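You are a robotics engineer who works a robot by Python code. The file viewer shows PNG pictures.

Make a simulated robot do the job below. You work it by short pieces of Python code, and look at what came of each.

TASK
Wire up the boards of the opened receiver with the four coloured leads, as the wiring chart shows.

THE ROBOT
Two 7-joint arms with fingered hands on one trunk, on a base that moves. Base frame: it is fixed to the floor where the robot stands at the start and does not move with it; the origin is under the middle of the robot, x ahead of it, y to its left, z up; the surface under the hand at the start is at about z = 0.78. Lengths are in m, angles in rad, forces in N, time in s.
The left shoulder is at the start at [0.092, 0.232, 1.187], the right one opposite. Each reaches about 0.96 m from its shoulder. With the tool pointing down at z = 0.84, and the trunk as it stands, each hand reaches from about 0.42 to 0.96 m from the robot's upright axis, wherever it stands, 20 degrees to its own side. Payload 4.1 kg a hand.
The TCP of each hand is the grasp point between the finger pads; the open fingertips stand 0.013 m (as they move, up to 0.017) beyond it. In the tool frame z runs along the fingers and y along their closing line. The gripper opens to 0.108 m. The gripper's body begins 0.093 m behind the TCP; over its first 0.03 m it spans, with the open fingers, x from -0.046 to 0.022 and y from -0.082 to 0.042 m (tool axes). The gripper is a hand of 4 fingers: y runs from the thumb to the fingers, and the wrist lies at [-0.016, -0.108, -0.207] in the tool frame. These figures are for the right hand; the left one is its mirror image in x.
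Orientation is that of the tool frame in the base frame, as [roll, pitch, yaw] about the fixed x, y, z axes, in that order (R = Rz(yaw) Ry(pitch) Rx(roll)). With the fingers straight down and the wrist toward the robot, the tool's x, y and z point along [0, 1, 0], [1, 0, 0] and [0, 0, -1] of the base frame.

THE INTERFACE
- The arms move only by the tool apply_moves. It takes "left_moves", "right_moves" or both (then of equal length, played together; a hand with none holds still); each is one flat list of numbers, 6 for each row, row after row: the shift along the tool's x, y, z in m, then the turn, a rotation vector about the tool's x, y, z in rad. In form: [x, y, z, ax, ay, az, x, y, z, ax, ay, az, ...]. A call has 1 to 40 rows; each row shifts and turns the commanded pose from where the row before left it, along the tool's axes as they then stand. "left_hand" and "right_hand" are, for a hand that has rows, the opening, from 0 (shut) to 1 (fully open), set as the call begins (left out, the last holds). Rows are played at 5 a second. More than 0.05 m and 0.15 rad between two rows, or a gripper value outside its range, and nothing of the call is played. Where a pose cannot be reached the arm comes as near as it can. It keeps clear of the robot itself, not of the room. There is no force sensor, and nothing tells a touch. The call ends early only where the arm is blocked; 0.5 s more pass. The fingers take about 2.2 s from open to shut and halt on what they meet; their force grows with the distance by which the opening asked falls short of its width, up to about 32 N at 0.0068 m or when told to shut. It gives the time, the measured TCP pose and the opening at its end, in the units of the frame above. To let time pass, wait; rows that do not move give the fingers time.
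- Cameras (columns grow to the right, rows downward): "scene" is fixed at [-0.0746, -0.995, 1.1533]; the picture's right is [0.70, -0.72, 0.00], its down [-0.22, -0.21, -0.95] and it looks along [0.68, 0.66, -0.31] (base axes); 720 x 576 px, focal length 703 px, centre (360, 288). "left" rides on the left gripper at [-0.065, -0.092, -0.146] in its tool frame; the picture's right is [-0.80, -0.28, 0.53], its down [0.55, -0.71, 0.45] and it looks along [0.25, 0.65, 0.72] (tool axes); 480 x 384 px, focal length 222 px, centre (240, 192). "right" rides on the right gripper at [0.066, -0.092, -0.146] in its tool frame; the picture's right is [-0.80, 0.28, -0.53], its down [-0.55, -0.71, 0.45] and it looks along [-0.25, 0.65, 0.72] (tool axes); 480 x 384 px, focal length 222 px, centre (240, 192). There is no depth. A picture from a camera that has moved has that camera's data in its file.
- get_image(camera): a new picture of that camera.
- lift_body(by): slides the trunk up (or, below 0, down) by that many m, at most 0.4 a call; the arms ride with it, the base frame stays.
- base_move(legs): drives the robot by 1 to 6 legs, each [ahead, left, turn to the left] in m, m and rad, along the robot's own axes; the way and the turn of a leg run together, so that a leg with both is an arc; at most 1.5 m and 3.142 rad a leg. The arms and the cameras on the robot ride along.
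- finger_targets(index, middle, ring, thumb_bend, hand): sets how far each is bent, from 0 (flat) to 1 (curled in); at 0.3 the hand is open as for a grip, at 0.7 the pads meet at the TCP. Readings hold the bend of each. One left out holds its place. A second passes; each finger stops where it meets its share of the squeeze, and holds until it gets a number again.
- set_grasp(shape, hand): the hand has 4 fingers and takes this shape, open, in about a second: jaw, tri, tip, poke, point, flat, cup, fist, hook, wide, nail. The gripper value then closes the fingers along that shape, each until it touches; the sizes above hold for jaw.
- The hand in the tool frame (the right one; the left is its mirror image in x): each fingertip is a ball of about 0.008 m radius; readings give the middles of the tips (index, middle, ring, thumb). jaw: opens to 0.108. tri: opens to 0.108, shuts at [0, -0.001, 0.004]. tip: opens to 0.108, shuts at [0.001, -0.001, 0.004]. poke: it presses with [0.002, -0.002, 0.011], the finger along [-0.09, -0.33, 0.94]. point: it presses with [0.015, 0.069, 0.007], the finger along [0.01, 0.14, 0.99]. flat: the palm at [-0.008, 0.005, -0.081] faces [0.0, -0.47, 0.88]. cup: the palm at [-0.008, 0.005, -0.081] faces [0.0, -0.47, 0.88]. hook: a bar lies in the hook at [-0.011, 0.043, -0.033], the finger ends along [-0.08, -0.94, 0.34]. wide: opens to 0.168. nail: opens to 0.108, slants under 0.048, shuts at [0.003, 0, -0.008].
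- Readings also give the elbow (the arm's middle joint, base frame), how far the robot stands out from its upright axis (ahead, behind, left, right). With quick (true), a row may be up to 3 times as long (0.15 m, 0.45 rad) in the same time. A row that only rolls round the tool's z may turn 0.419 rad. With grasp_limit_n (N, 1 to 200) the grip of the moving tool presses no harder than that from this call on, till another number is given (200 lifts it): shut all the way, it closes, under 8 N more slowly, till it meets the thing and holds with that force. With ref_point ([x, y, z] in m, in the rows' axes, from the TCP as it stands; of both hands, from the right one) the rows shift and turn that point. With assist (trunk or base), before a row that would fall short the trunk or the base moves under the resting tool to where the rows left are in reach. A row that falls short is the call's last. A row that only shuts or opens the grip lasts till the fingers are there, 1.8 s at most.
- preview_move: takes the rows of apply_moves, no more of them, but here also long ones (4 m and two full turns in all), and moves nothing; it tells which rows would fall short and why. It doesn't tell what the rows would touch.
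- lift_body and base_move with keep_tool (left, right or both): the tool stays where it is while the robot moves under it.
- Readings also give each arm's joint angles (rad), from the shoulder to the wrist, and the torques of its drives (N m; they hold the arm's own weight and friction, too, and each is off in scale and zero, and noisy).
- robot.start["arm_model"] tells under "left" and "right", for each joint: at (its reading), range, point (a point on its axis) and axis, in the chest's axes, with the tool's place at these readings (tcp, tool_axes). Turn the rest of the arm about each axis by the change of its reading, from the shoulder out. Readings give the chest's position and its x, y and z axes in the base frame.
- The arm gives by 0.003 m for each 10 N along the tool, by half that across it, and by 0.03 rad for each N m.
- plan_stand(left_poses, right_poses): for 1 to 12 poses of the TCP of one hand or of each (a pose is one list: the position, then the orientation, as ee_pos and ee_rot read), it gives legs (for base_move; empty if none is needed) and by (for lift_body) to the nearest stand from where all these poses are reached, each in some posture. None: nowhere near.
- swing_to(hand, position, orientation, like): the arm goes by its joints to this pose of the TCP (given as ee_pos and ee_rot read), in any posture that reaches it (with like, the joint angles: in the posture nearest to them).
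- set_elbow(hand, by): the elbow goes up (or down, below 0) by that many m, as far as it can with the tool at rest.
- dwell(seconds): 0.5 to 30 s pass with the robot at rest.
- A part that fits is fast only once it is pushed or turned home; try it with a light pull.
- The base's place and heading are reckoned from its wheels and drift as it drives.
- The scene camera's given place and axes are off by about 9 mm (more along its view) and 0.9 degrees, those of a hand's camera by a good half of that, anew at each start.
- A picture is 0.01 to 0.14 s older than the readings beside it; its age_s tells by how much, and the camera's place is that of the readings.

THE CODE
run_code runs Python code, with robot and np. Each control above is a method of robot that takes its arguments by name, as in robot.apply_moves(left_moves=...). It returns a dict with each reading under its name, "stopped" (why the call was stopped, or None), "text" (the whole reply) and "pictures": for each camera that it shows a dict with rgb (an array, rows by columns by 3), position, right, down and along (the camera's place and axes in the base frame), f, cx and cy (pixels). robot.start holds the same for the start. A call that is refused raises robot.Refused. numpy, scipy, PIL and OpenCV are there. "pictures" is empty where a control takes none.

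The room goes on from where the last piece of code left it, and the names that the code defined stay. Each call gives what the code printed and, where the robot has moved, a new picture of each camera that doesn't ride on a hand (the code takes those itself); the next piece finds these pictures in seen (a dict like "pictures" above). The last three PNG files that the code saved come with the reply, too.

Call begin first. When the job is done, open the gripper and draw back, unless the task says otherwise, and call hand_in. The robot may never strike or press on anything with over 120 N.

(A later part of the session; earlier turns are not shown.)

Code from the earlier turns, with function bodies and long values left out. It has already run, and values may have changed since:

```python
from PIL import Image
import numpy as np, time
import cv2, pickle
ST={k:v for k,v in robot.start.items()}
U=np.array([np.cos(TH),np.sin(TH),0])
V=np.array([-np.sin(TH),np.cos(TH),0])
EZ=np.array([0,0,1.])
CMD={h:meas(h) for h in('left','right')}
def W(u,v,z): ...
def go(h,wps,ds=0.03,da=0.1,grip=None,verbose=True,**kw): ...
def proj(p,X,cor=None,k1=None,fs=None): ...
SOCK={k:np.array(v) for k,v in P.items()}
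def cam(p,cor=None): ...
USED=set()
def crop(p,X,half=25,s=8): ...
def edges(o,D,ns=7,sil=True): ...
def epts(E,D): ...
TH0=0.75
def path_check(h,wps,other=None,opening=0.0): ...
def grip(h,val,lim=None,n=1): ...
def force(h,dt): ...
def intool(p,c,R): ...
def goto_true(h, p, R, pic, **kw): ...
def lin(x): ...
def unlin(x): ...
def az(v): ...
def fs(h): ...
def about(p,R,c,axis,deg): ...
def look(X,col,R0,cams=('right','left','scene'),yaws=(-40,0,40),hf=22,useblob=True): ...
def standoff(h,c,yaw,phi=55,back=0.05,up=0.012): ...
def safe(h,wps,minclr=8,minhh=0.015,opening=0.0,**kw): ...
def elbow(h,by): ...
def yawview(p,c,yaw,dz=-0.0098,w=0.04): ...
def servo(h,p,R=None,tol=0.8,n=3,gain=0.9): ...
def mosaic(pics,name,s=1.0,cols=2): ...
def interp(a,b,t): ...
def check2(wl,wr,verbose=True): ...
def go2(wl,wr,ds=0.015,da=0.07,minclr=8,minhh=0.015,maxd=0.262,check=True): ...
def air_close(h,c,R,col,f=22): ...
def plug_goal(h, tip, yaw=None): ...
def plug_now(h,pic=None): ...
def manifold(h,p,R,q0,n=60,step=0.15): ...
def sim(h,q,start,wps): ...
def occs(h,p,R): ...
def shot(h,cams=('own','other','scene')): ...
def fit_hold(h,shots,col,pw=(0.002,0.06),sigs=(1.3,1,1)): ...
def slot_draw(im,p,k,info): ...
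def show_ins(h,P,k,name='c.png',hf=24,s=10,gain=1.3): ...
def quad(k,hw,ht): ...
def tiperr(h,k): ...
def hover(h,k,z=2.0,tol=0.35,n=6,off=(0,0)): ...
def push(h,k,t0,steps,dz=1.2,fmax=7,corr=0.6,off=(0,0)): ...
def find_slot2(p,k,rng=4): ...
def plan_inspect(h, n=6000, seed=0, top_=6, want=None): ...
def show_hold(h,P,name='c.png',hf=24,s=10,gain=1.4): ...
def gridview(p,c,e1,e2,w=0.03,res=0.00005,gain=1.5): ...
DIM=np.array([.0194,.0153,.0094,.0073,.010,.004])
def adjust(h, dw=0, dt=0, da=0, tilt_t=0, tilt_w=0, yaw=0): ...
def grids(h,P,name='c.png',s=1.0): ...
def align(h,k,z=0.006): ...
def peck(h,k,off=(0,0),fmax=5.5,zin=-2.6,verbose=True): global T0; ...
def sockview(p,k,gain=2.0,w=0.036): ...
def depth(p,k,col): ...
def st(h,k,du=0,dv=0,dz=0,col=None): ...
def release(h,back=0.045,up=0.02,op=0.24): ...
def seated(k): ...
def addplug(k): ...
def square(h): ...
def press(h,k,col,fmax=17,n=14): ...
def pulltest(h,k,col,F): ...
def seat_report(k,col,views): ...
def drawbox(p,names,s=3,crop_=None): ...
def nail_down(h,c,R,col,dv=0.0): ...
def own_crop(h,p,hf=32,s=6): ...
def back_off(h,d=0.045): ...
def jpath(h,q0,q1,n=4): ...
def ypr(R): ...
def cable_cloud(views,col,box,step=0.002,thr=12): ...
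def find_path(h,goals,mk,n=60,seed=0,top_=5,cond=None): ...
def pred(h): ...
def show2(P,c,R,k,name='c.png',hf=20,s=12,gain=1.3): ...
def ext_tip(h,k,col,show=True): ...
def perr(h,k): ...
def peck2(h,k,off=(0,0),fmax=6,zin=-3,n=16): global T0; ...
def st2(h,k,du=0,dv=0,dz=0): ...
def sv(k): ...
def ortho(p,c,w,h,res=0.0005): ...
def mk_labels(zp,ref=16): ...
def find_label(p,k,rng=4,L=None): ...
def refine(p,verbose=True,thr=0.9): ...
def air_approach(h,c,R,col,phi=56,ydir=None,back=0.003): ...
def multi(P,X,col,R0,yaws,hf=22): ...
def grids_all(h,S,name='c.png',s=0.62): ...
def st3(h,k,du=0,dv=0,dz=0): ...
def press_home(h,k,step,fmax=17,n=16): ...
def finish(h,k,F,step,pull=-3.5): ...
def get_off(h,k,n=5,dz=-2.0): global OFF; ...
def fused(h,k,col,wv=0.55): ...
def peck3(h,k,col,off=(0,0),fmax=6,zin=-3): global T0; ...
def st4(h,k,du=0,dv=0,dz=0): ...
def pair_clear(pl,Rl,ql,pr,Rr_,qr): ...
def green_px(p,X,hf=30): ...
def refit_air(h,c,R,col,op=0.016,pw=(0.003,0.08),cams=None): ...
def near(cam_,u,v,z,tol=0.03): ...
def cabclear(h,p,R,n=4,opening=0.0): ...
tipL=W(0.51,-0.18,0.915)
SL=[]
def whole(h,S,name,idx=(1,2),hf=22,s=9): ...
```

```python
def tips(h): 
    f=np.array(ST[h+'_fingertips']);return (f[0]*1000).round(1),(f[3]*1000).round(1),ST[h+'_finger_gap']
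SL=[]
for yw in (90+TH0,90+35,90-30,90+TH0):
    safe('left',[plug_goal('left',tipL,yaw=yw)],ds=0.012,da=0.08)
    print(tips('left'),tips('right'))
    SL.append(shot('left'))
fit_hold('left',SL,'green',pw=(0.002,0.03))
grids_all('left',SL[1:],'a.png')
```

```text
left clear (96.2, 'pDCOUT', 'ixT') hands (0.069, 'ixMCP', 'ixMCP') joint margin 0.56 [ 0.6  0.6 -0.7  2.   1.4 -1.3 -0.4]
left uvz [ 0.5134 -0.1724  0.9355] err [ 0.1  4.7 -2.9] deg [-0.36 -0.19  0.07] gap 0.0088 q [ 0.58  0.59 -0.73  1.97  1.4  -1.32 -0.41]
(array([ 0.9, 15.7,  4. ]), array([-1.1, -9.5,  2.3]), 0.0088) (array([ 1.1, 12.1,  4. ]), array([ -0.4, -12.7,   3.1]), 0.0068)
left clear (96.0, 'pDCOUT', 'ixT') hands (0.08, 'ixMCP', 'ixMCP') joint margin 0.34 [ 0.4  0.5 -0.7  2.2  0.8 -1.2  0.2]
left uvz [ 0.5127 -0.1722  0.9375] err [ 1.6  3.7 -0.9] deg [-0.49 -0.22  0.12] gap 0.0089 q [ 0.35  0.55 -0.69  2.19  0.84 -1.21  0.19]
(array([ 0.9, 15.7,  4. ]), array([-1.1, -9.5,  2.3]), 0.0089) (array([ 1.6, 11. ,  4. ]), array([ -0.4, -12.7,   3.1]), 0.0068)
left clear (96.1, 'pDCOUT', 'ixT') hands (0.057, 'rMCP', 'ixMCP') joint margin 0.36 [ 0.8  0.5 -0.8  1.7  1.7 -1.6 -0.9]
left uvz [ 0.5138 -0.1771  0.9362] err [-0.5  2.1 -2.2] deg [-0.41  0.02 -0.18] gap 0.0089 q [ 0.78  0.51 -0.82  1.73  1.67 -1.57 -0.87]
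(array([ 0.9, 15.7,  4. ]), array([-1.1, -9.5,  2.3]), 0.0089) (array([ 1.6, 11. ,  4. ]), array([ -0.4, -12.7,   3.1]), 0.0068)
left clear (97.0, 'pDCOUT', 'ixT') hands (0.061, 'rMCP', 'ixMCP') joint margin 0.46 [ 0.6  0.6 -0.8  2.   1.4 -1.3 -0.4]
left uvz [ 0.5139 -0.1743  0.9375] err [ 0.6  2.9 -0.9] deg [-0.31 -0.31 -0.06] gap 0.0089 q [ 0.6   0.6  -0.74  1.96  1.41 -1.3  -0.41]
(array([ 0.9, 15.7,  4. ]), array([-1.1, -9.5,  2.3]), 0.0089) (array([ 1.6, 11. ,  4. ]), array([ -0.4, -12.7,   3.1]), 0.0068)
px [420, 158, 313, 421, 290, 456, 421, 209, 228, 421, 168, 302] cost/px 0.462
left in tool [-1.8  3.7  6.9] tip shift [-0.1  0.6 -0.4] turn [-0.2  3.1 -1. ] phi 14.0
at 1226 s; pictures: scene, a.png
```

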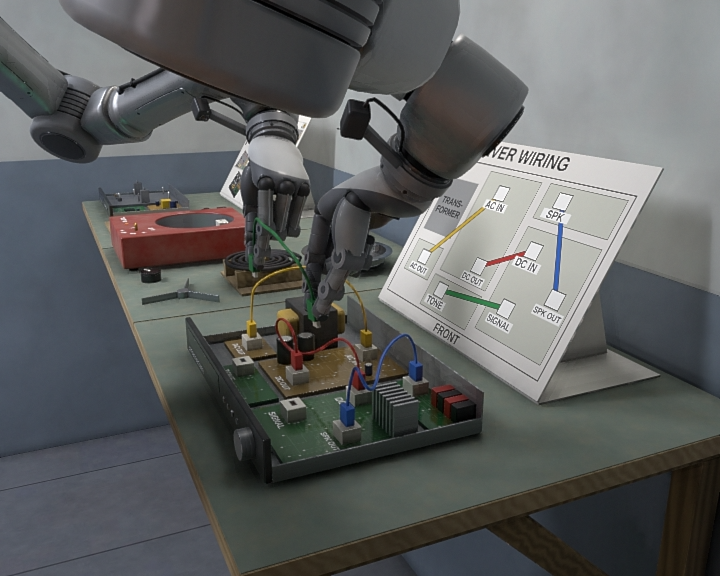

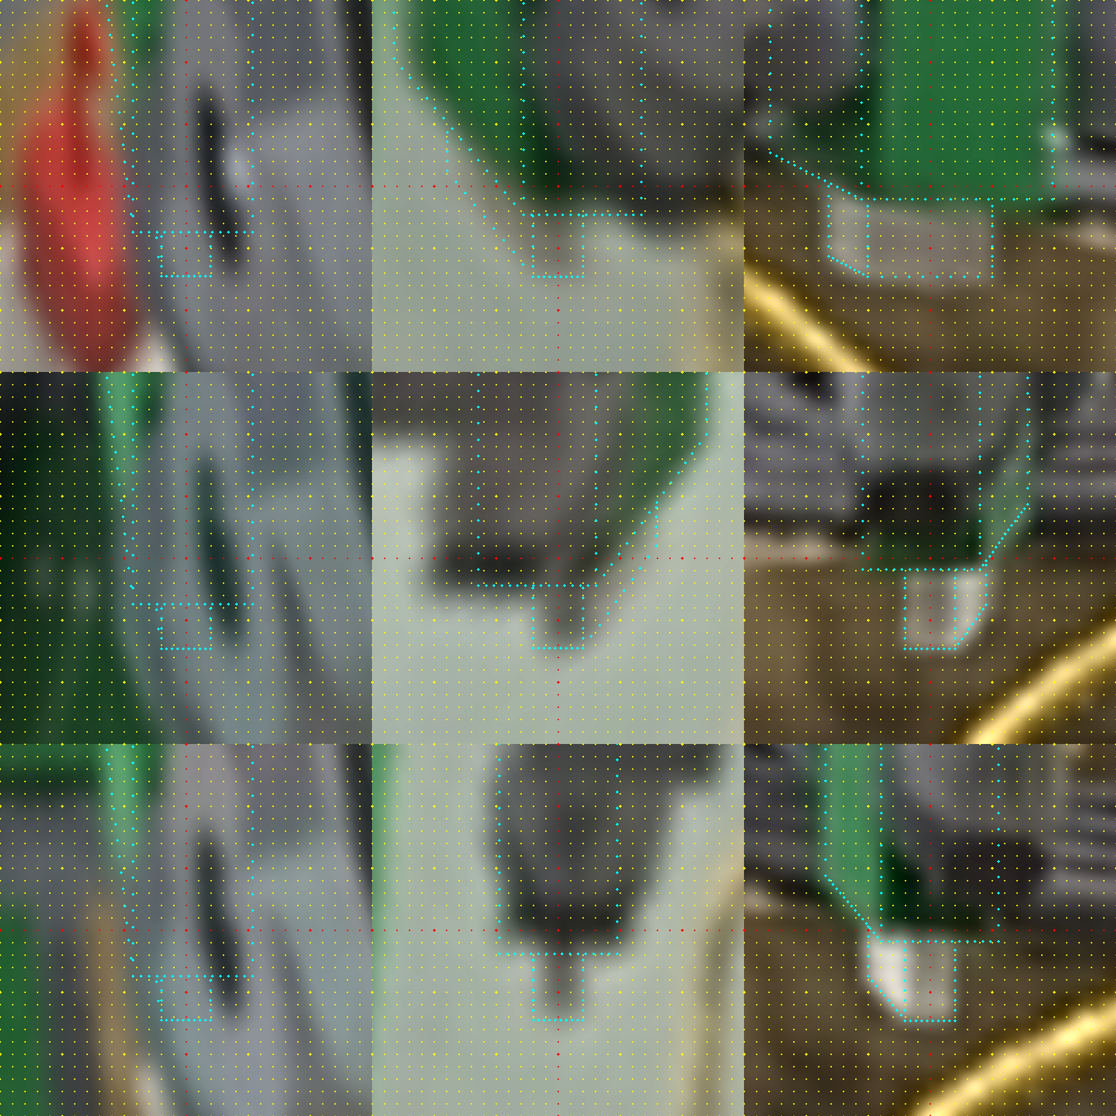

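```python
safe('left',[plug_goal('left',SOCK['TONE']+0.05*EZ),plug_goal('left',SOCK['TONE']+0.03*EZ)],ds=0.012,da=0.06)
align('left','TONE',0.009)
print(tips('left'),tips('right'))
P=shot('left');show_ins('left',P,'TONE','a.png')
mosaic([p['rgb'] for p in P[:2]],'b.png',1.6,2)
```

```text
left clear (35.0, 'panel', 'thT') hands (0.082, 'ixMCP', 'ixMCP') joint margin 0.56 [ 0.5  0.6 -0.8  1.8  1.4 -1.2 -0.6]
left uvz [ 0.4978 -0.1697  0.8583] err [ 1.4  1.4 -1.9] deg [ 0.02 -0.1   0.11] gap 0.0089 q [ 0.49  0.57 -0.79  1.86  1.39 -1.2  -0.6 ]
axis [-0.003 -0.009 -1.   ] yaw 90.8
(array([ 0.9, 15.7,  4. ]), array([-1.1, -9.5,  2.3]), 0.0089) (array([ 1.5, 12.2,  4.5]), array([ -0.4, -12.7,   3.1]), 0.0068)
tip - slot (u,v,z mm) [-0.15 -0.19  7.44] axis [-0.003 -0.009 -1.   ] yaw 90.8
at 1233 s; pictures: scene, a.png, b.png
```

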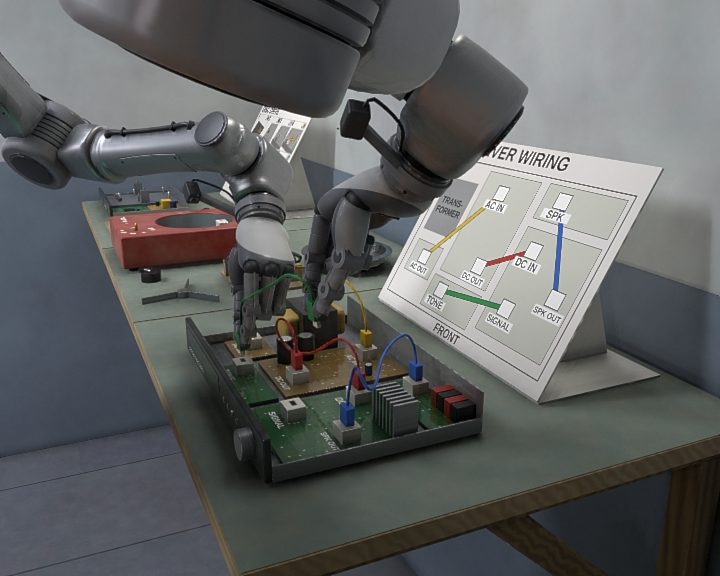

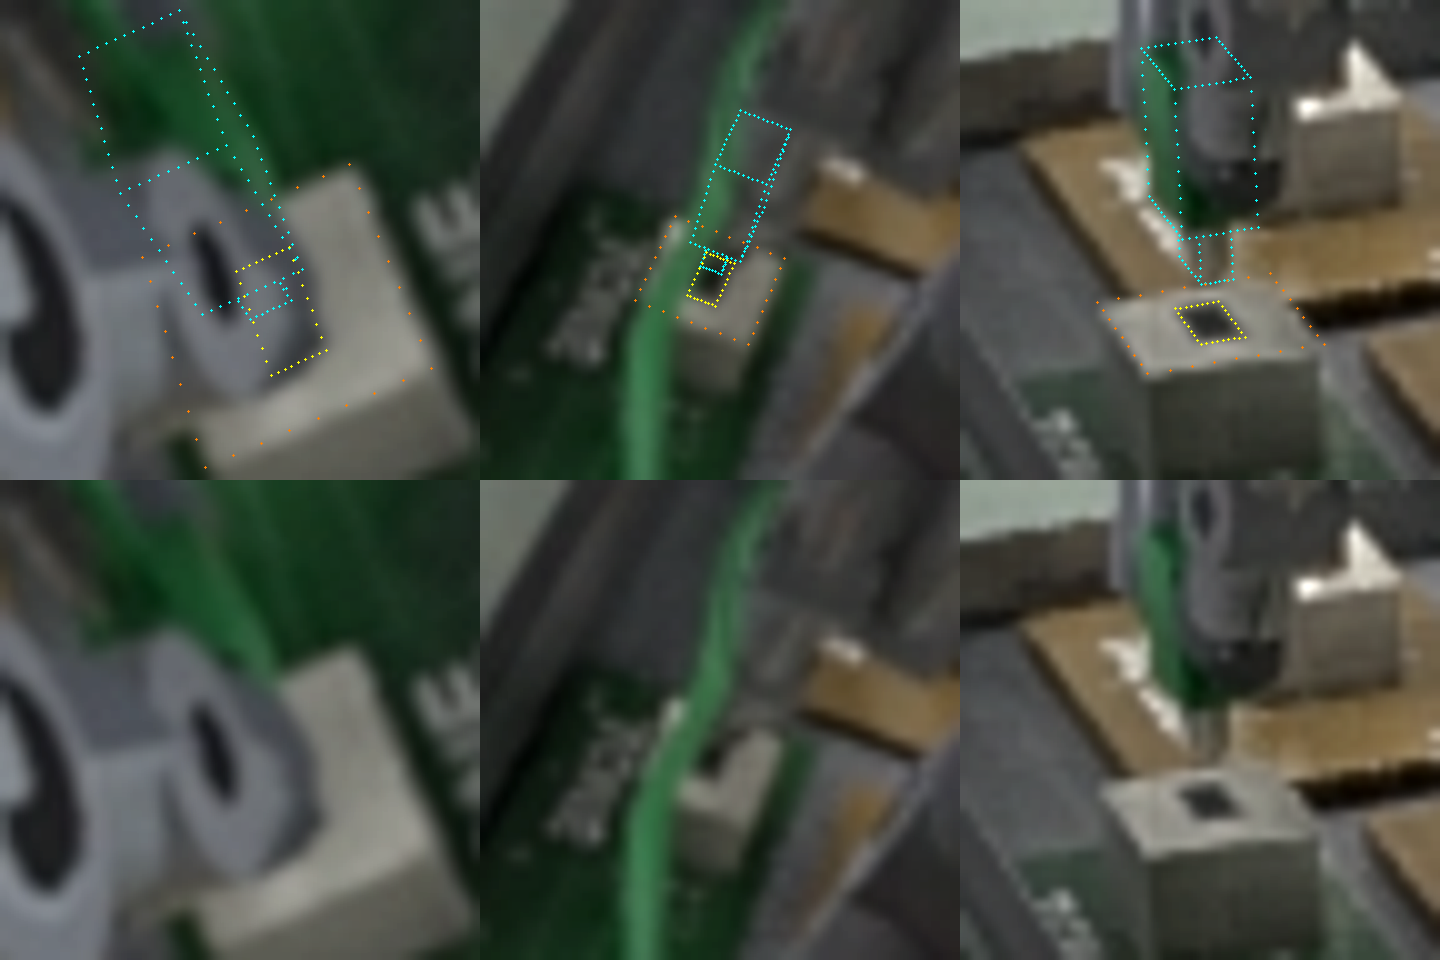

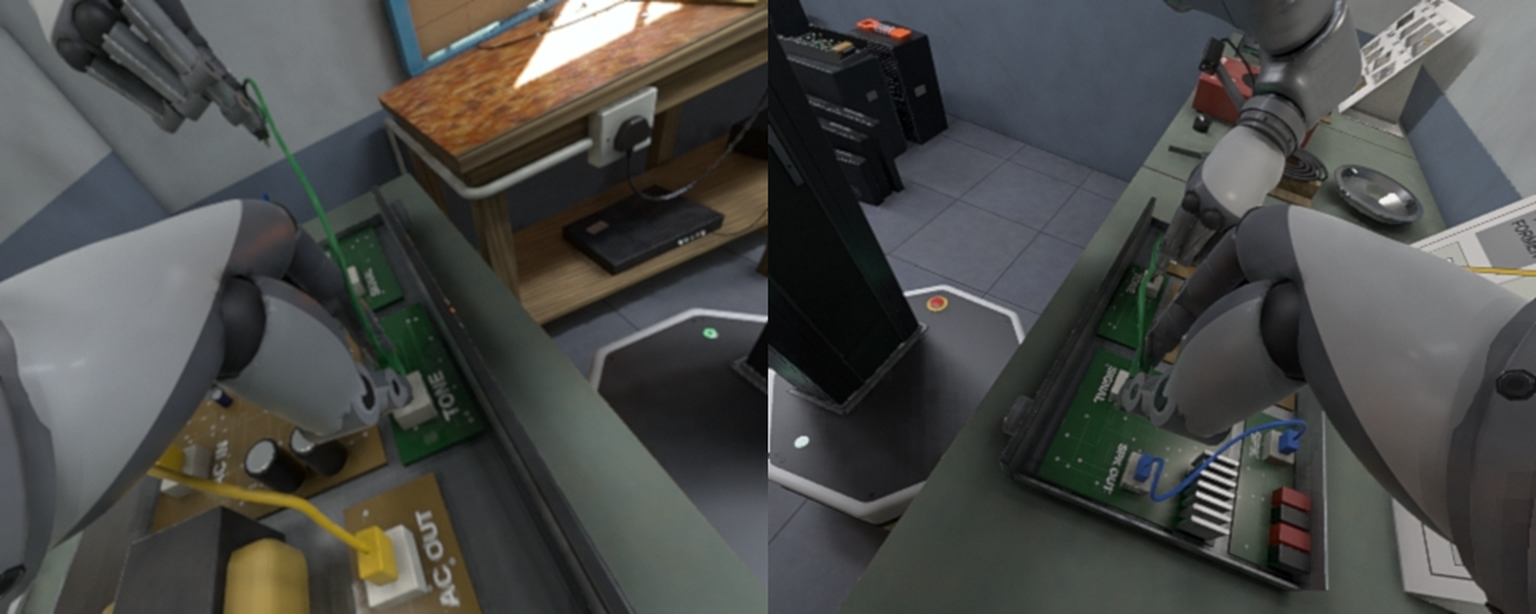

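```python
safe('right',[plug_goal('right',W(0.515,-0.36,0.902))],ds=0.01,da=0.06)
print(tips('left'),tips('right'))
ok=peck('left','TONE',(0,0),fmax=6,zin=-3)
P=shot('left');show_ins('left',P,'TONE','a.png')
```

```text
right clear (80.3, 'pSPKOUT', 'thT') hands (0.094, 'ixMCP', 'ixPIP') joint margin 0.65 [ 0.8  0.9 -1.   1.9  1.8 -1.1 -0.6]
right uvz [ 0.517  -0.3581  0.9246] err [-0.8  1.6 -0.5] deg [-0.05 -0.01 -0.04] gap 0.0068 q [ 0.8   0.93 -1.03  1.88  1.81 -1.14 -0.58]
(array([ 0.9, 15.7,  4. ]), array([-1.1, -9.5,  2.3]), 0.0089) (array([ 0.3, 10.5,  4.3]), array([ -0.4, -12.7,   3.1]), 0.0068)
(0, 0) n 2 -1.48 0.36 1.81|0.0 ; -0.23 0.27 1.32|-0.5 ; -0.14 -0.01 -0.05|2.5 ; 0.72 -0.16 -1.05|2.1 ; 0.75 -0.23 -1.03|2.3 ; 0.75 -0.23 -1.03|2.6 ; 0.05 -0.01 -1.26|2.4 ; 0.40 -0.33 -2.23|4.8 ; 0.46 -0.42 -2.34|5.5 ; 0.77 -0.44 -2.58|5.2 ; 0.32 -0.43 -2.74|6.6 rim
tip - slot (u,v,z mm) [ 0.32 -0.43 -2.74] axis [-0.002 -0.01  -1.   ] yaw 90.8
at 1246 s; pictures: scene, a.png
```

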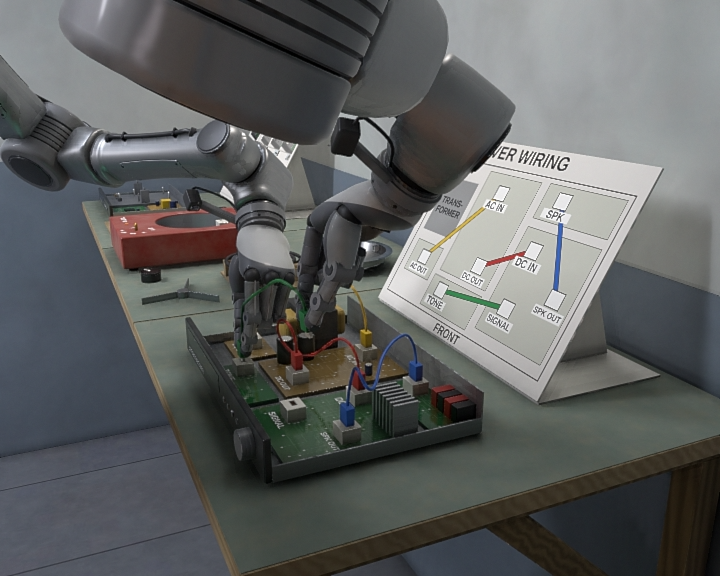

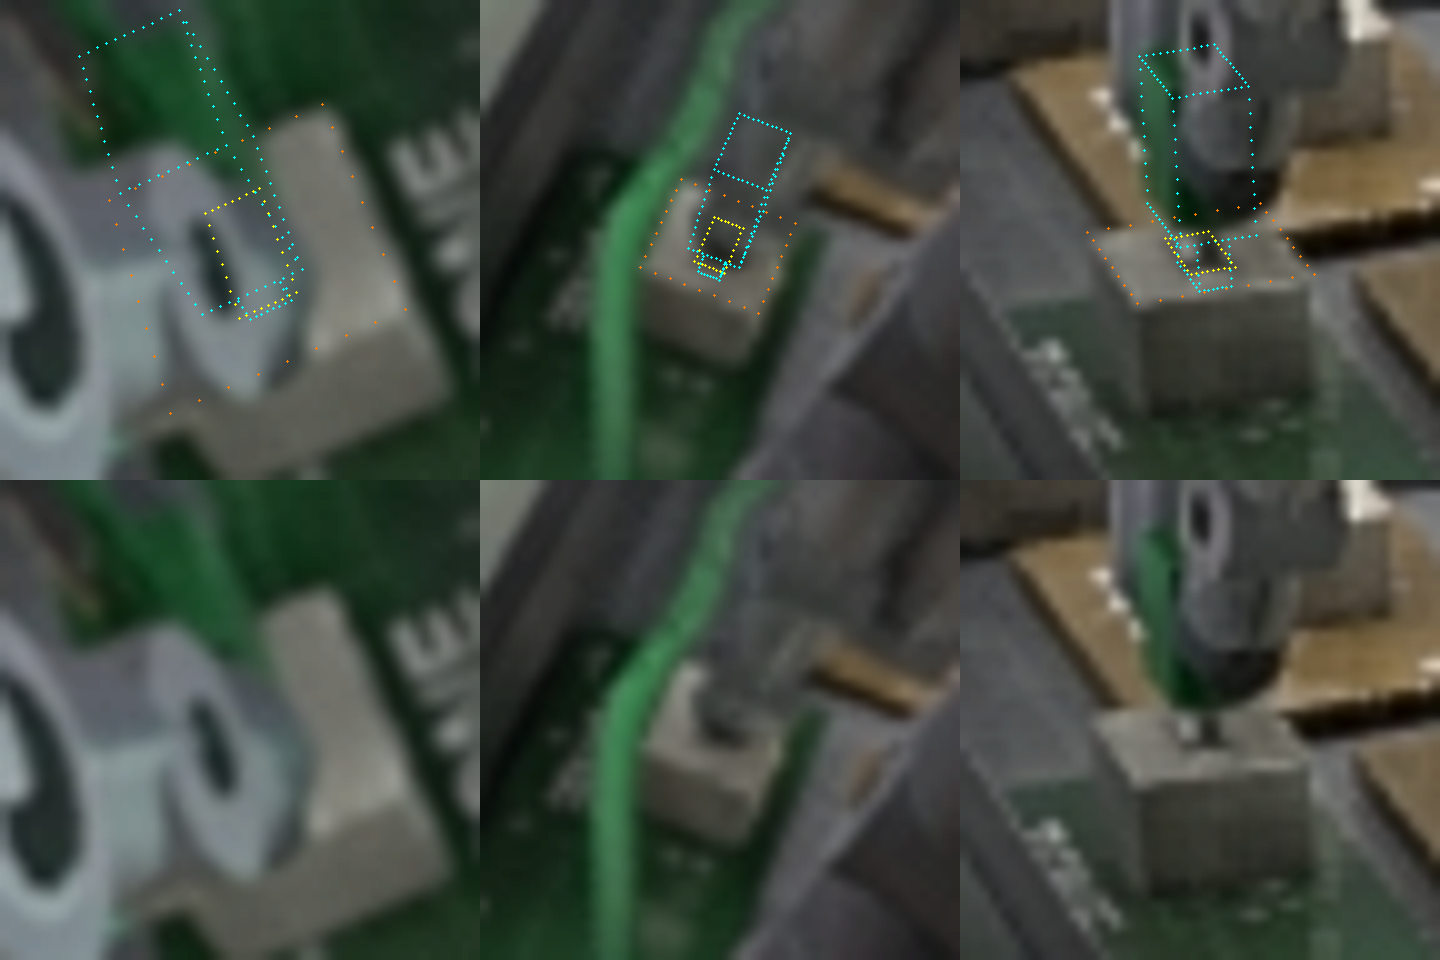

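```python
F=np.zeros(3)
for i in range(6):
    e,F=st3('left','TONE',*np.clip(F[:2]*0.1,-0.3,0.3),-0.8)
    if F[2]>11: break
print(tips('left'))
P=shot('left');show_ins('left',P,'TONE','a.png',hf=20,s=12)
```

```text
cmd [ 0.   0.  -0.8] tip [ 0.4  -0.07 -3.67] n 2 F [0.4 0.4 7.8] body above top None
  cmd [ 0.   0.  -0.8] tip [ 0.27 -0.15 -4.02] n 2 F [ 0.2 -0.1  7.2] body above top None
  cmd [ 0.  -0.  -0.8] tip [ 0.18 -0.22 -4.85] n 2 F [ 0.9 -0.1  9.3] body above top None
  cmd [ 0.1 -0.  -0.8] tip [ 0.2  -0.07 -5.04] n 2 F [ 0.3 -0.2  9.5] body above top None
  cmd [ 0.  -0.  -0.8] tip [-0.01  0.26 -7.44] n 2 F [ 1.1 -0.   7.7] body above top None
  cmd [ 0.1 -0.  -0.8] tip [-0.22  0.06 -7.84] n 2 F [1.4 0.4 7.9] body above top None
(array([-0.5, 15.4,  4.6]), array([-1.4, -9.2,  1.7]), 0.0096)
tip - slot (u,v,z mm) [-0.22  0.06 -7.84] axis [-0.002 -0.01  -1.   ] yaw 90.9
at 1250 s; pictures: scene, a.png
```

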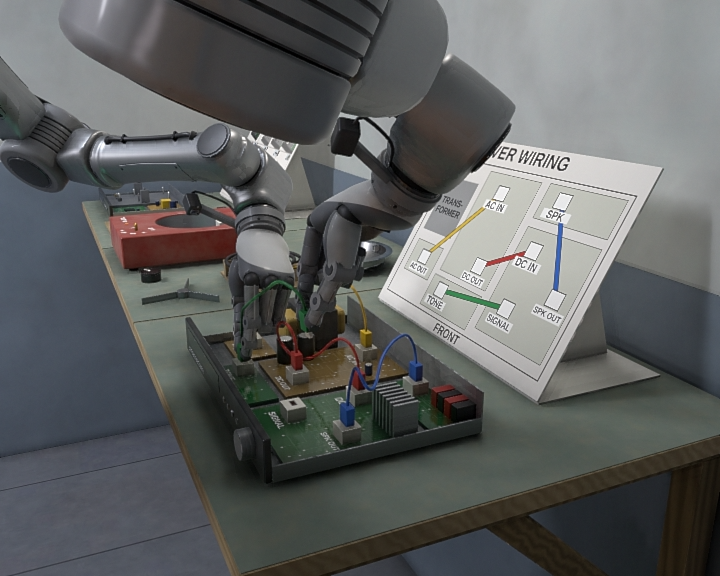

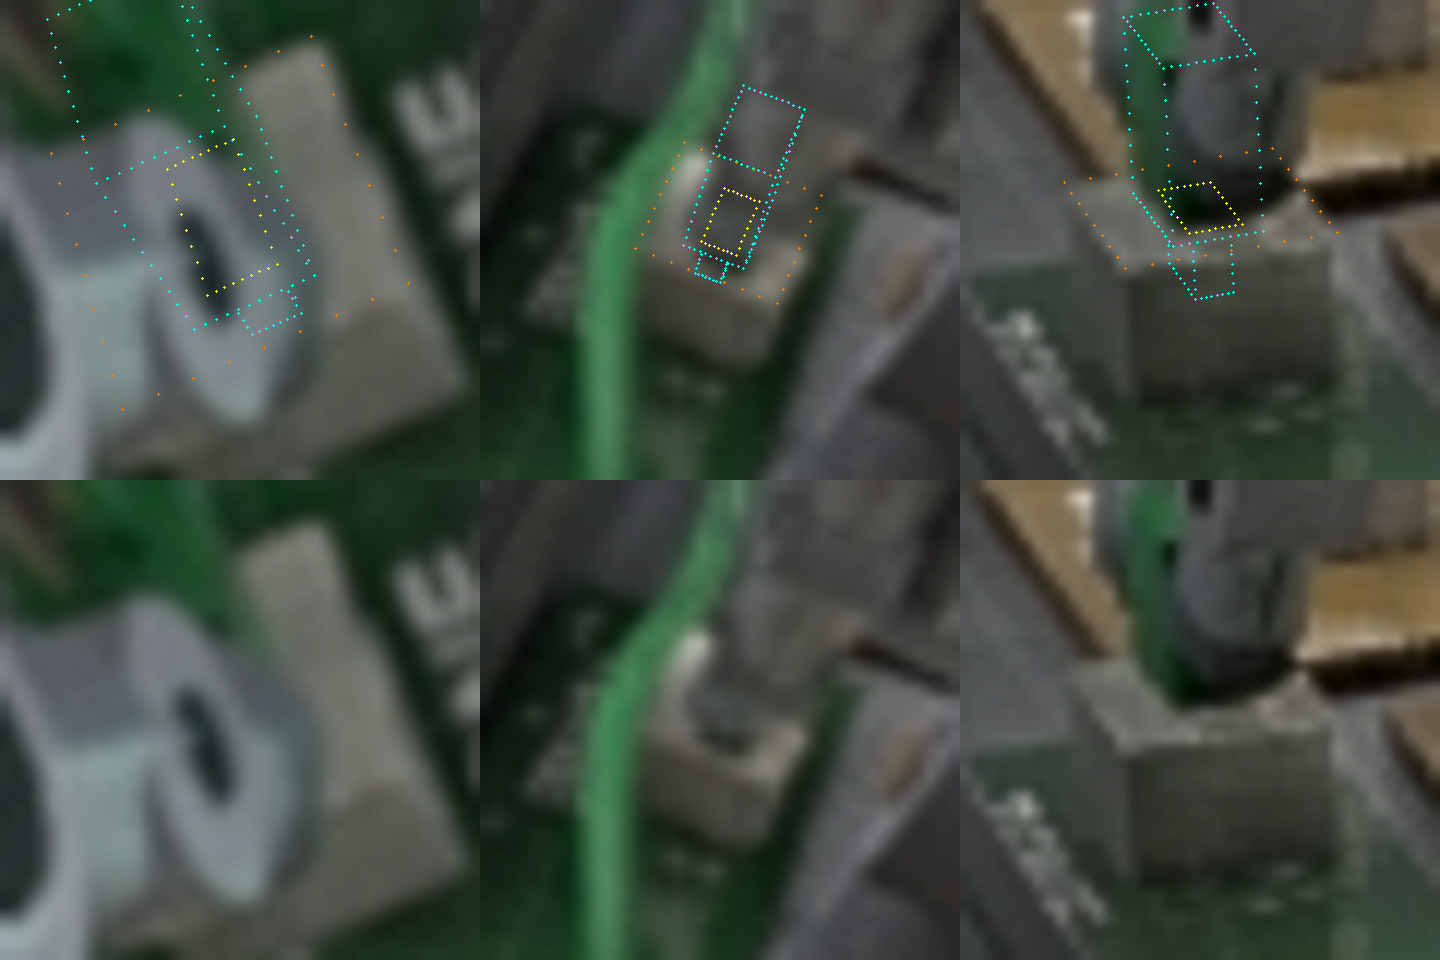

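```python
e,F=press_home('left','TONE',st3,fmax=16,n=8)
print(tips('left'))
P=shot('left');show_ins('left',P,'TONE','a.png',hf=20,s=12)
```

```text
cmd [ 0.  0. -1.] tip [-0.13  0.05 -8.22] n 2 F [ 1.2  1.1 10.3] body above top None
  cmd [ 0.1  0.1 -1. ] tip [ 0.22  0.99 -8.04] n 3 F [-1.1  2.2 11.4] body above top None
  cmd [-0.1  0.2 -1. ] tip [ 0.25  0.9  -8.24] n 3 F [-1.2  3.  13.6] body above top None
  cmd [-0.1  0.3 -1. ] tip [ 0.33  1.06 -8.59] n 3 F [-2.5  2.6 17. ] body above top None
(array([-0.8, 16.8,  4.6]), array([-0.7, -7.3,  2. ]), 0.0104)
tip - slot (u,v,z mm) [ 0.33  1.06 -8.59] axis [-0.002 -0.015 -1.   ] yaw 90.7
at 1253 s; pictures: scene, a.png
```

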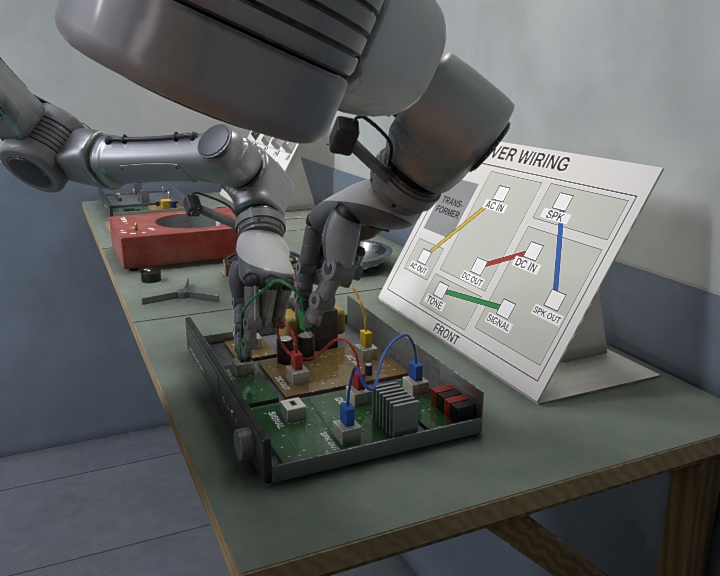

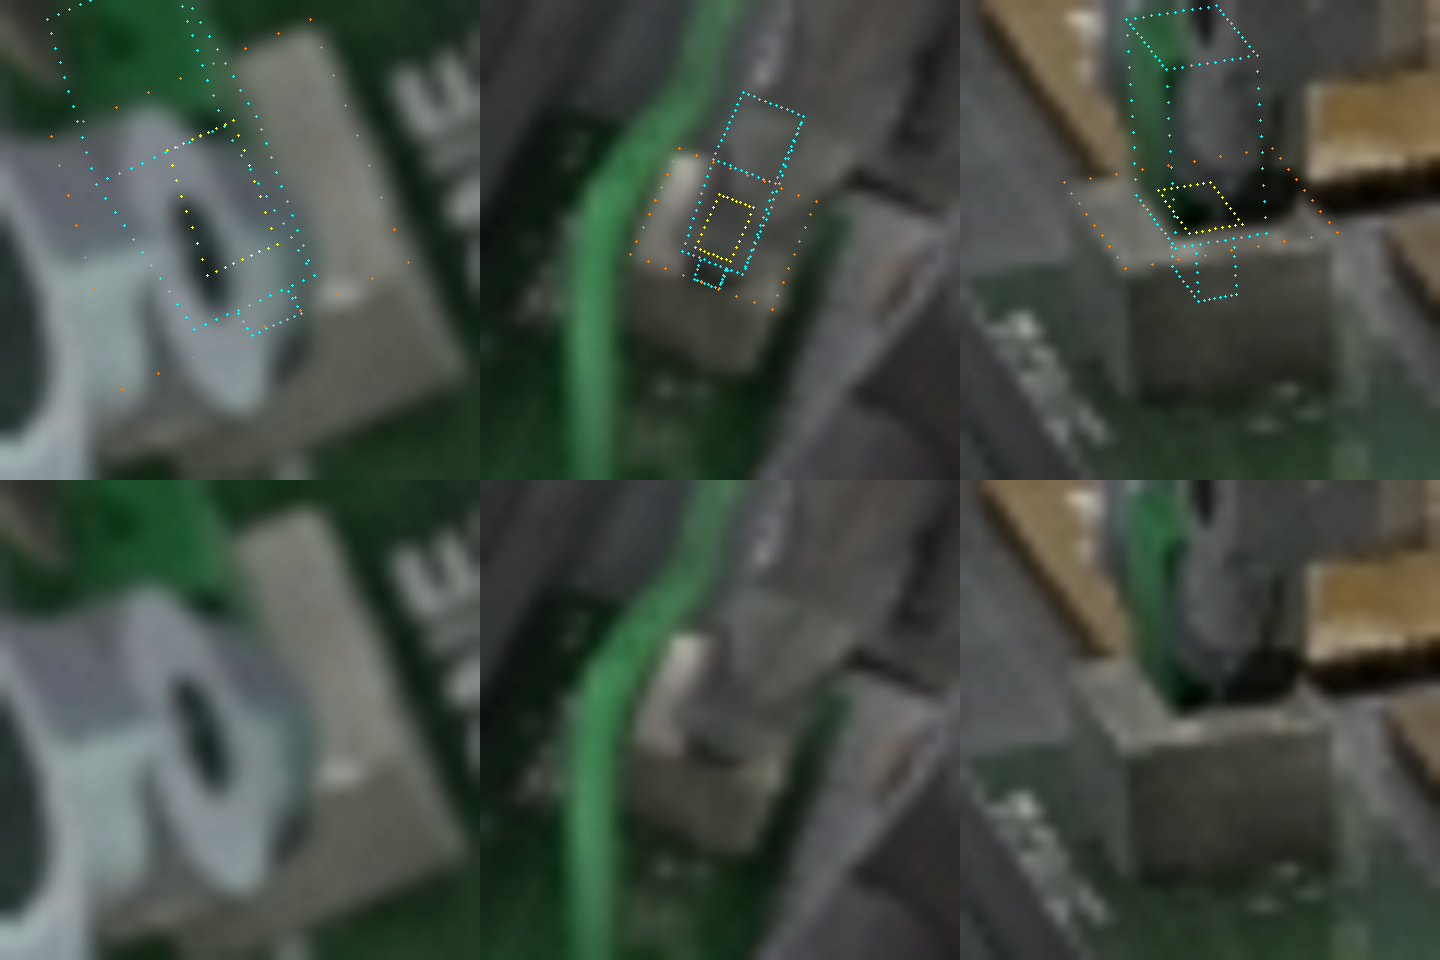

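```python
e,F=finish('left','TONE',F,st3)
print(tips('left'),tips('right'))
P=shot('left');show_ins('left',P,'TONE','a.png',hf=20,s=12)
```

```text
cmd [-0.3  0.3  1.5] tip [ 0.23  1.26 -8.35] n 3 F [-0.8  0.5 13.2] body above top None
  cmd [-0.1  0.1  1.5] tip [ 0.07  1.46 -8.01] n 3 F [ 0.5 -0.  10.3] body above top None
  cmd [ 0.  -0.   1.5] tip [-0.04  1.39 -7.69] n 3 F [1.6 0.  4.5] body above top None
  cmd [0.2 0.  0.6] tip [ 0.05  1.38 -7.53] n 3 F [ 0.2 -0.1  2.5] body above top None
  cmd [ 0.  -0.   0.6] tip [-0.11  1.5  -7.48] n 3 F [ 2.3 -0.7  2. ] body above top None
  cmd [ 0.2 -0.1  0.6] tip [-0.12  1.34 -7.46] n 3 F [1.5 1.6 2.9] body above top None
  cmd [0.1 0.2 0.6] tip [-0.09  1.42 -7.44] n 3 F [0.6 0.5 2.5] body above top None
  cmd [0.1 0.  0.6] tip [-0.01  1.27 -7.4 ] n 3 F [0.3 0.4 0.4] body above top None
  cmd [0.  0.  0.6] tip [ 0.03  1.26 -7.39] n 3 F [-0.1  0.4  0.5] body above top None
  cmd [-0.   0.   0.6] tip [ 0.01  1.24 -7.11] n 3 F [-0.2 -0.8 -4.2] body above top None
  cmd [ 0.   0.  -1.3] tip [-0.2   1.29 -7.15] n 3 F [ 2.4 -0.7 -0.8] body above top None
  cmd [ 0.   0.  -1.3] tip [-0.29  1.31 -7.37] n 3 F [ 2.7 -1.   0.8] body above top None
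  cmd [ 0.   0.  -1.3] tip [-0.23  1.3  -7.66] n 3 F [ 2.  -1.2  2.9] body above top None
  cmd [ 0.   0.  -1.3] tip [-0.02  1.27 -8.07] n 3 F [0.1 0.4 8.5] body above top None
  cmd [ 0.   0.  -1.3] tip [ 0.02  1.27 -8.04] n 3 F [-0.2  0.8  8.8] body above top None
  cmd [ 0.   0.  -1.3] tip [ 0.08  1.36 -8.35] n 3 F [-2.   0.8 10.6] body above top None
  cmd [ 0.   0.  -1.3] tip [ 0.13  1.32 -8.51] n 3 F [-2.7  1.8 13.2] body above top None
  cmd [-0.3  0.2  1.5] tip [ 0.13  1.34 -8.37] n 3 F [-2.6  1.7 11.6] body above top None
  cmd [-0.3  0.2  1.5] tip [ 0.13  1.53 -8.14] n 3 F [-2.8 -0.3  9.3] body above top None
  cmd [-0.3 -0.   1.5] tip [ 0.01  1.78 -7.49] n 3 F [-1.9 -1.2  4.6] body above top None
  cmd [-0.2 -0.1  0.7] tip [-0.14  1.79 -7.34] n 3 F [ 1.2 -2.1  1.7] body above top None
(array([ 0.1, 17.5,  4.8]), array([-1.2, -7.3,  2.1]), 0.0103) (array([ 0.5, 11.4,  3.9]), array([ -0.4, -12.7,   3.1]), 0.0068)
tip - slot (u,v,z mm) [-0.14  1.77 -7.41] axis [-0.01  -0.003 -1.   ] yaw 90.7
at 1268 s; pictures: scene, a.png
```

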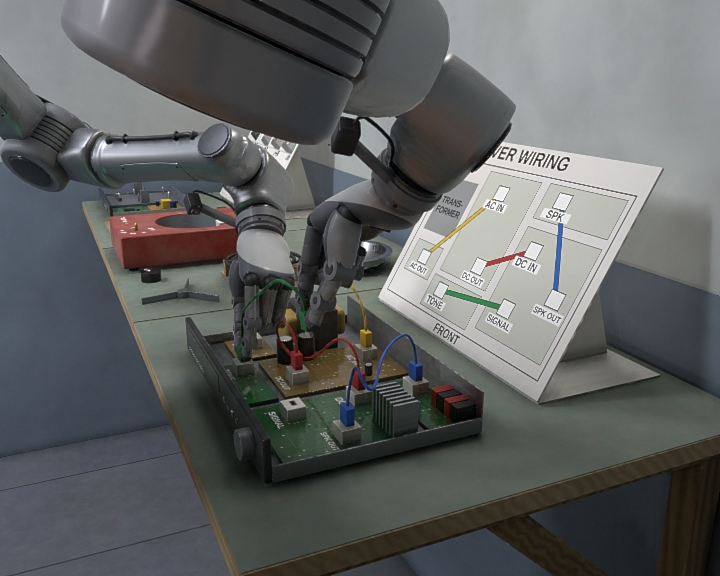

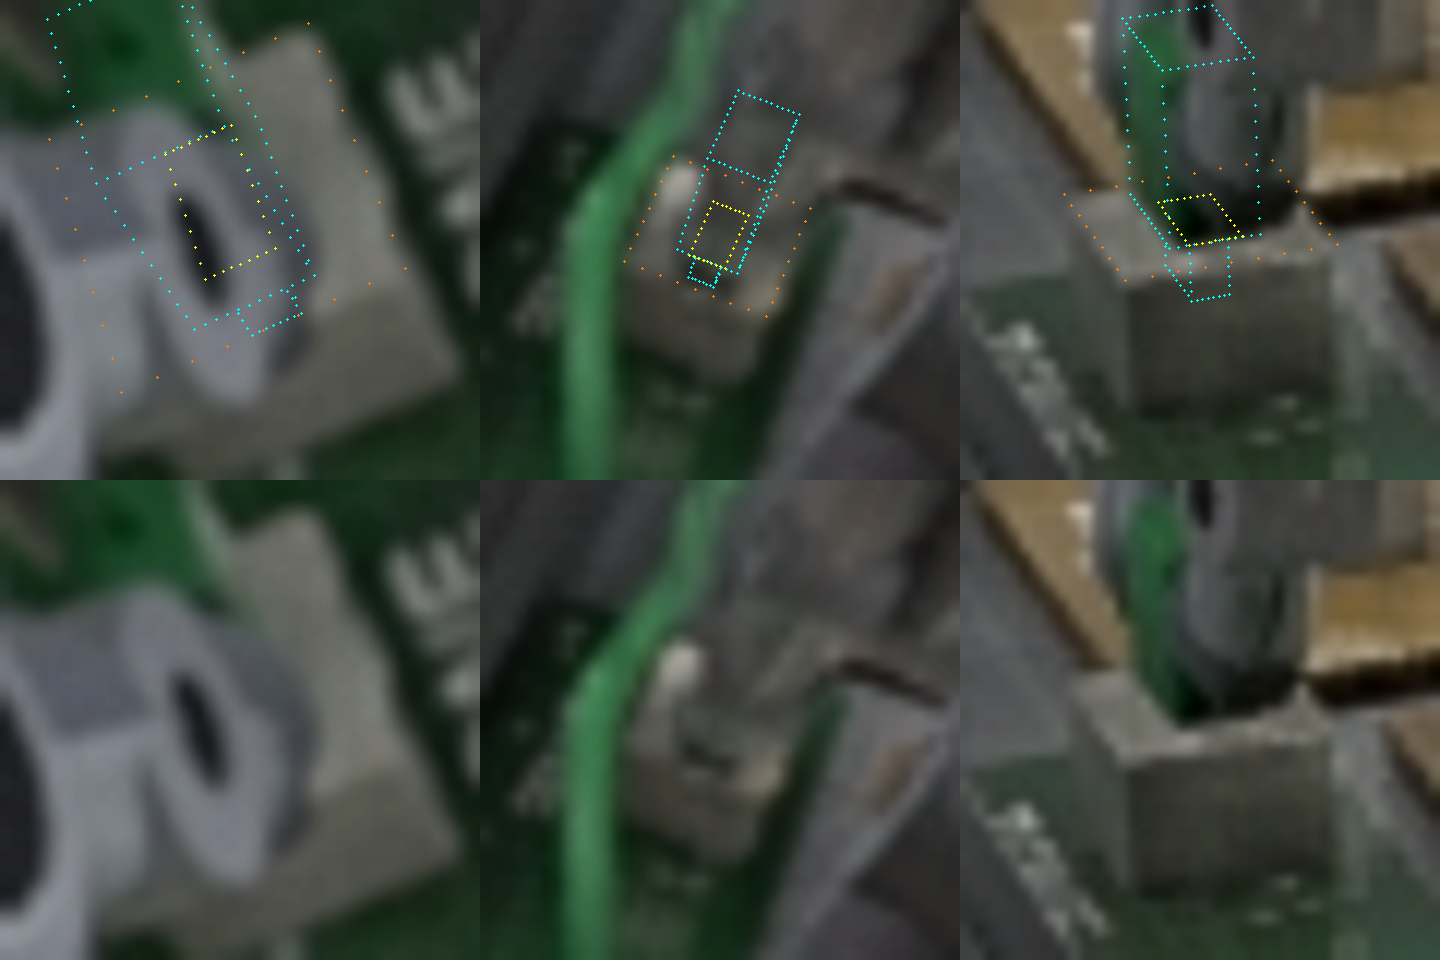

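```python
USED.add('TONE')
grip('left',0.2,None,5)
p,R=CMD['left']
go('left',[(p+0.012*EZ+0.002*U,R),(p+0.025*EZ+0.006*U,R)],ds=0.006)
P=shot('left');mosaic([p_['rgb'] for p_ in P[:2]],'b.png',1.6,2)
im,info=crop(P[2],SOCK['TONE']+0.04*EZ,70,6);Image.fromarray(im).save('a.png')
```

```text
left gap 0.0217 tips [0.0005, 0.0192, 0.0047] [0.0011, -0.0208, 0.0031]
left uvz [ 0.5003 -0.1674  0.848 ] err [-1.3  1.9  2.1] deg [0.09 0.35 0.09] gap 0.0195 q [ 0.49  0.56 -0.8   1.82  1.4  -1.2  -0.63]
at 1272 s; pictures: scene, b.png, a.png
```

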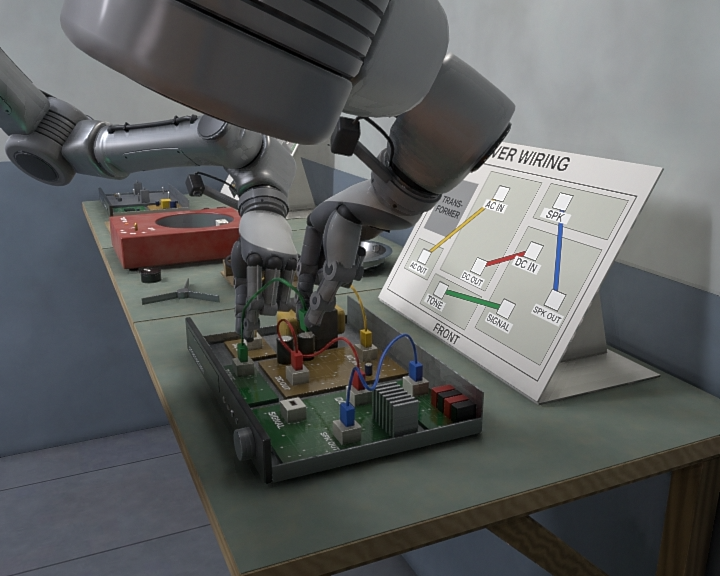

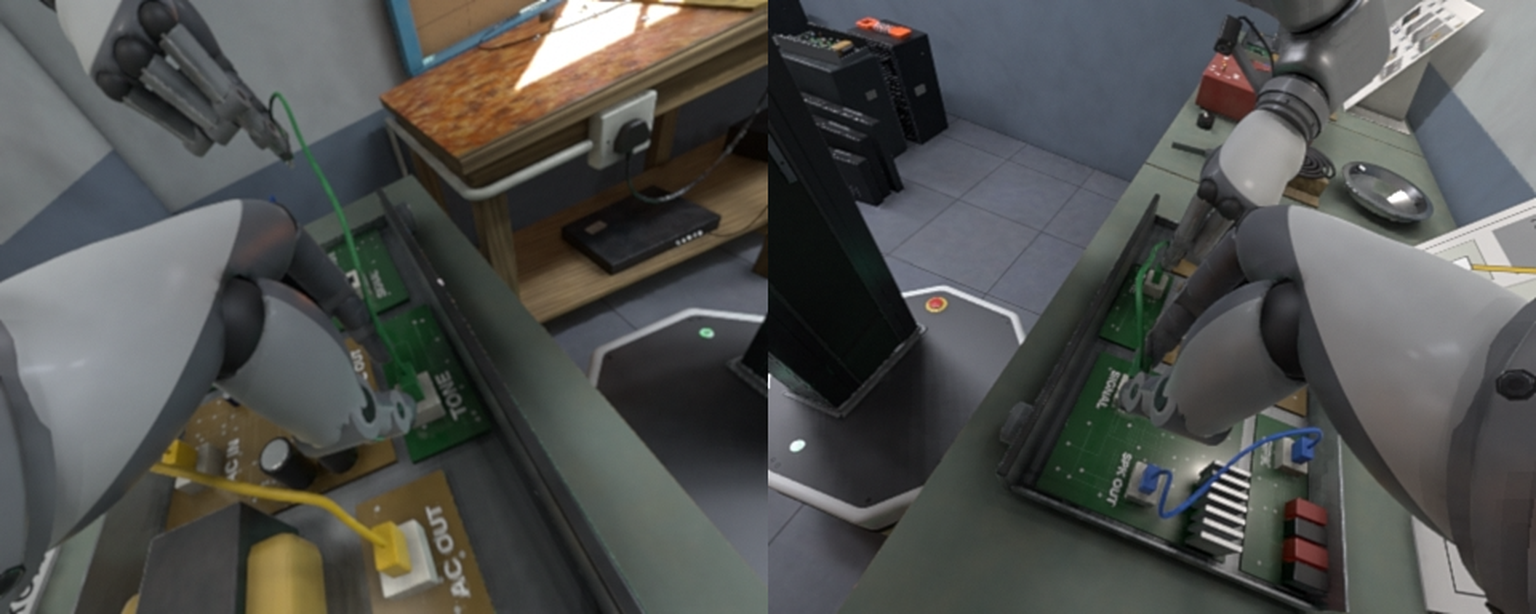

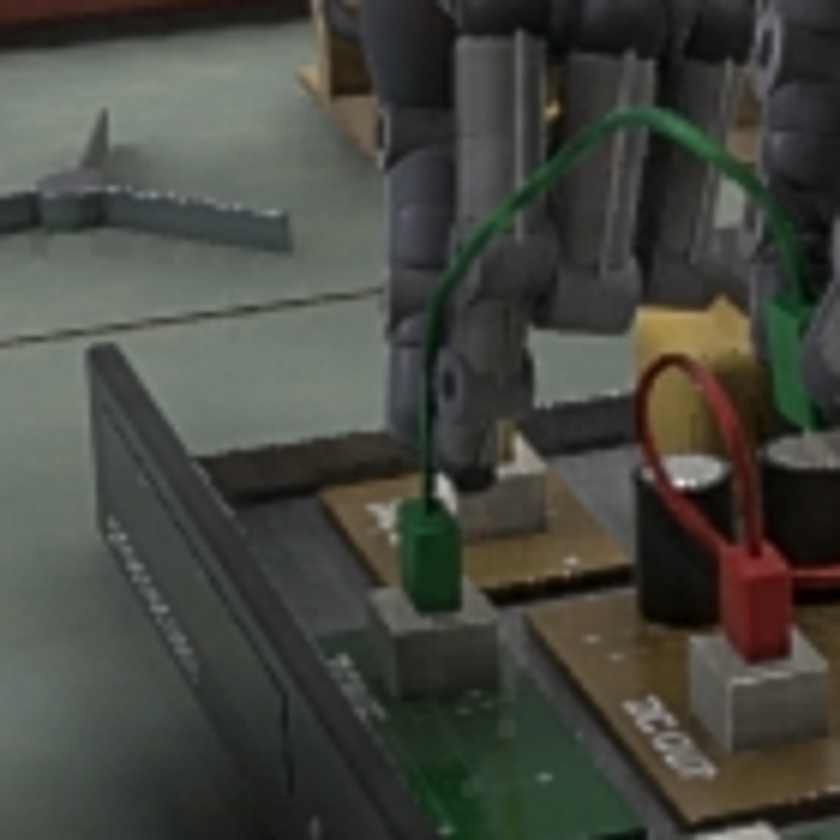

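```python
p,R=CMD['left']
go('left',[(p+0.03*EZ+0.015*U+0.004*V,R),(p+0.075*EZ+0.03*U+0.02*V,R)],ds=0.012)
addplug('TONE')
P=shot('left');seat_report('TONE','green',P)
mosaic([p_['rgb'] for p_ in P[:2]],'b.png',1.6,2)
tipR=W(0.512,-0.345,0.885)
for yw in (90+TH0,90+35,90-30):
    print(yw,path_check('right',[plug_goal('right',tipR,yaw=yw)]))
print(tips('right'))
```

```text
left uvz [ 0.5309 -0.1482  0.9216] err [-0.7  1.   0.7] deg [0.09 0.35 0.09] gap 0.0213 q [ 0.58  0.62 -0.7   1.87  1.51 -1.3  -0.56]
TONE centre-slot [ 0.1 -0.4 10. ] axis [ 0.012  0.012 -1.   ] yaw 89.7 cost 0.34
right clear (65.4, 'pSPKOUT', 'thT') hands (0.091, 'ixP', 'ixMCP') joint margin 0.65 [ 0.8  0.9 -1.1  1.8  1.8 -1.1 -0.6]
90.75 (65.4, 0.091, np.float64(0.6542323886277781))
right clear (62.4, 'pSPKOUT', 'thT') hands (0.064, 'ixP', 'rMCP') joint margin 0.51 [ 0.9  0.7 -1.1  1.7  1.9 -1.5 -1. ]
125 (62.4, 0.064, np.float64(0.5116297122875275))
right clear (69.5, 'pSPKOUT', 'thT') hands (0.106, 'ixMCP', 'ixMCP') joint margin 0.45 [ 0.6  1.  -1.   2.1  1.4 -0.8  0. ]
60 (69.5, 0.106, np.float64(0.4485295645900007))
(array([ 0.5, 11.4,  3.9]), array([ -0.4, -12.7,   3.1]), 0.0068)
at 1274 s; pictures: scene, b.png
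```

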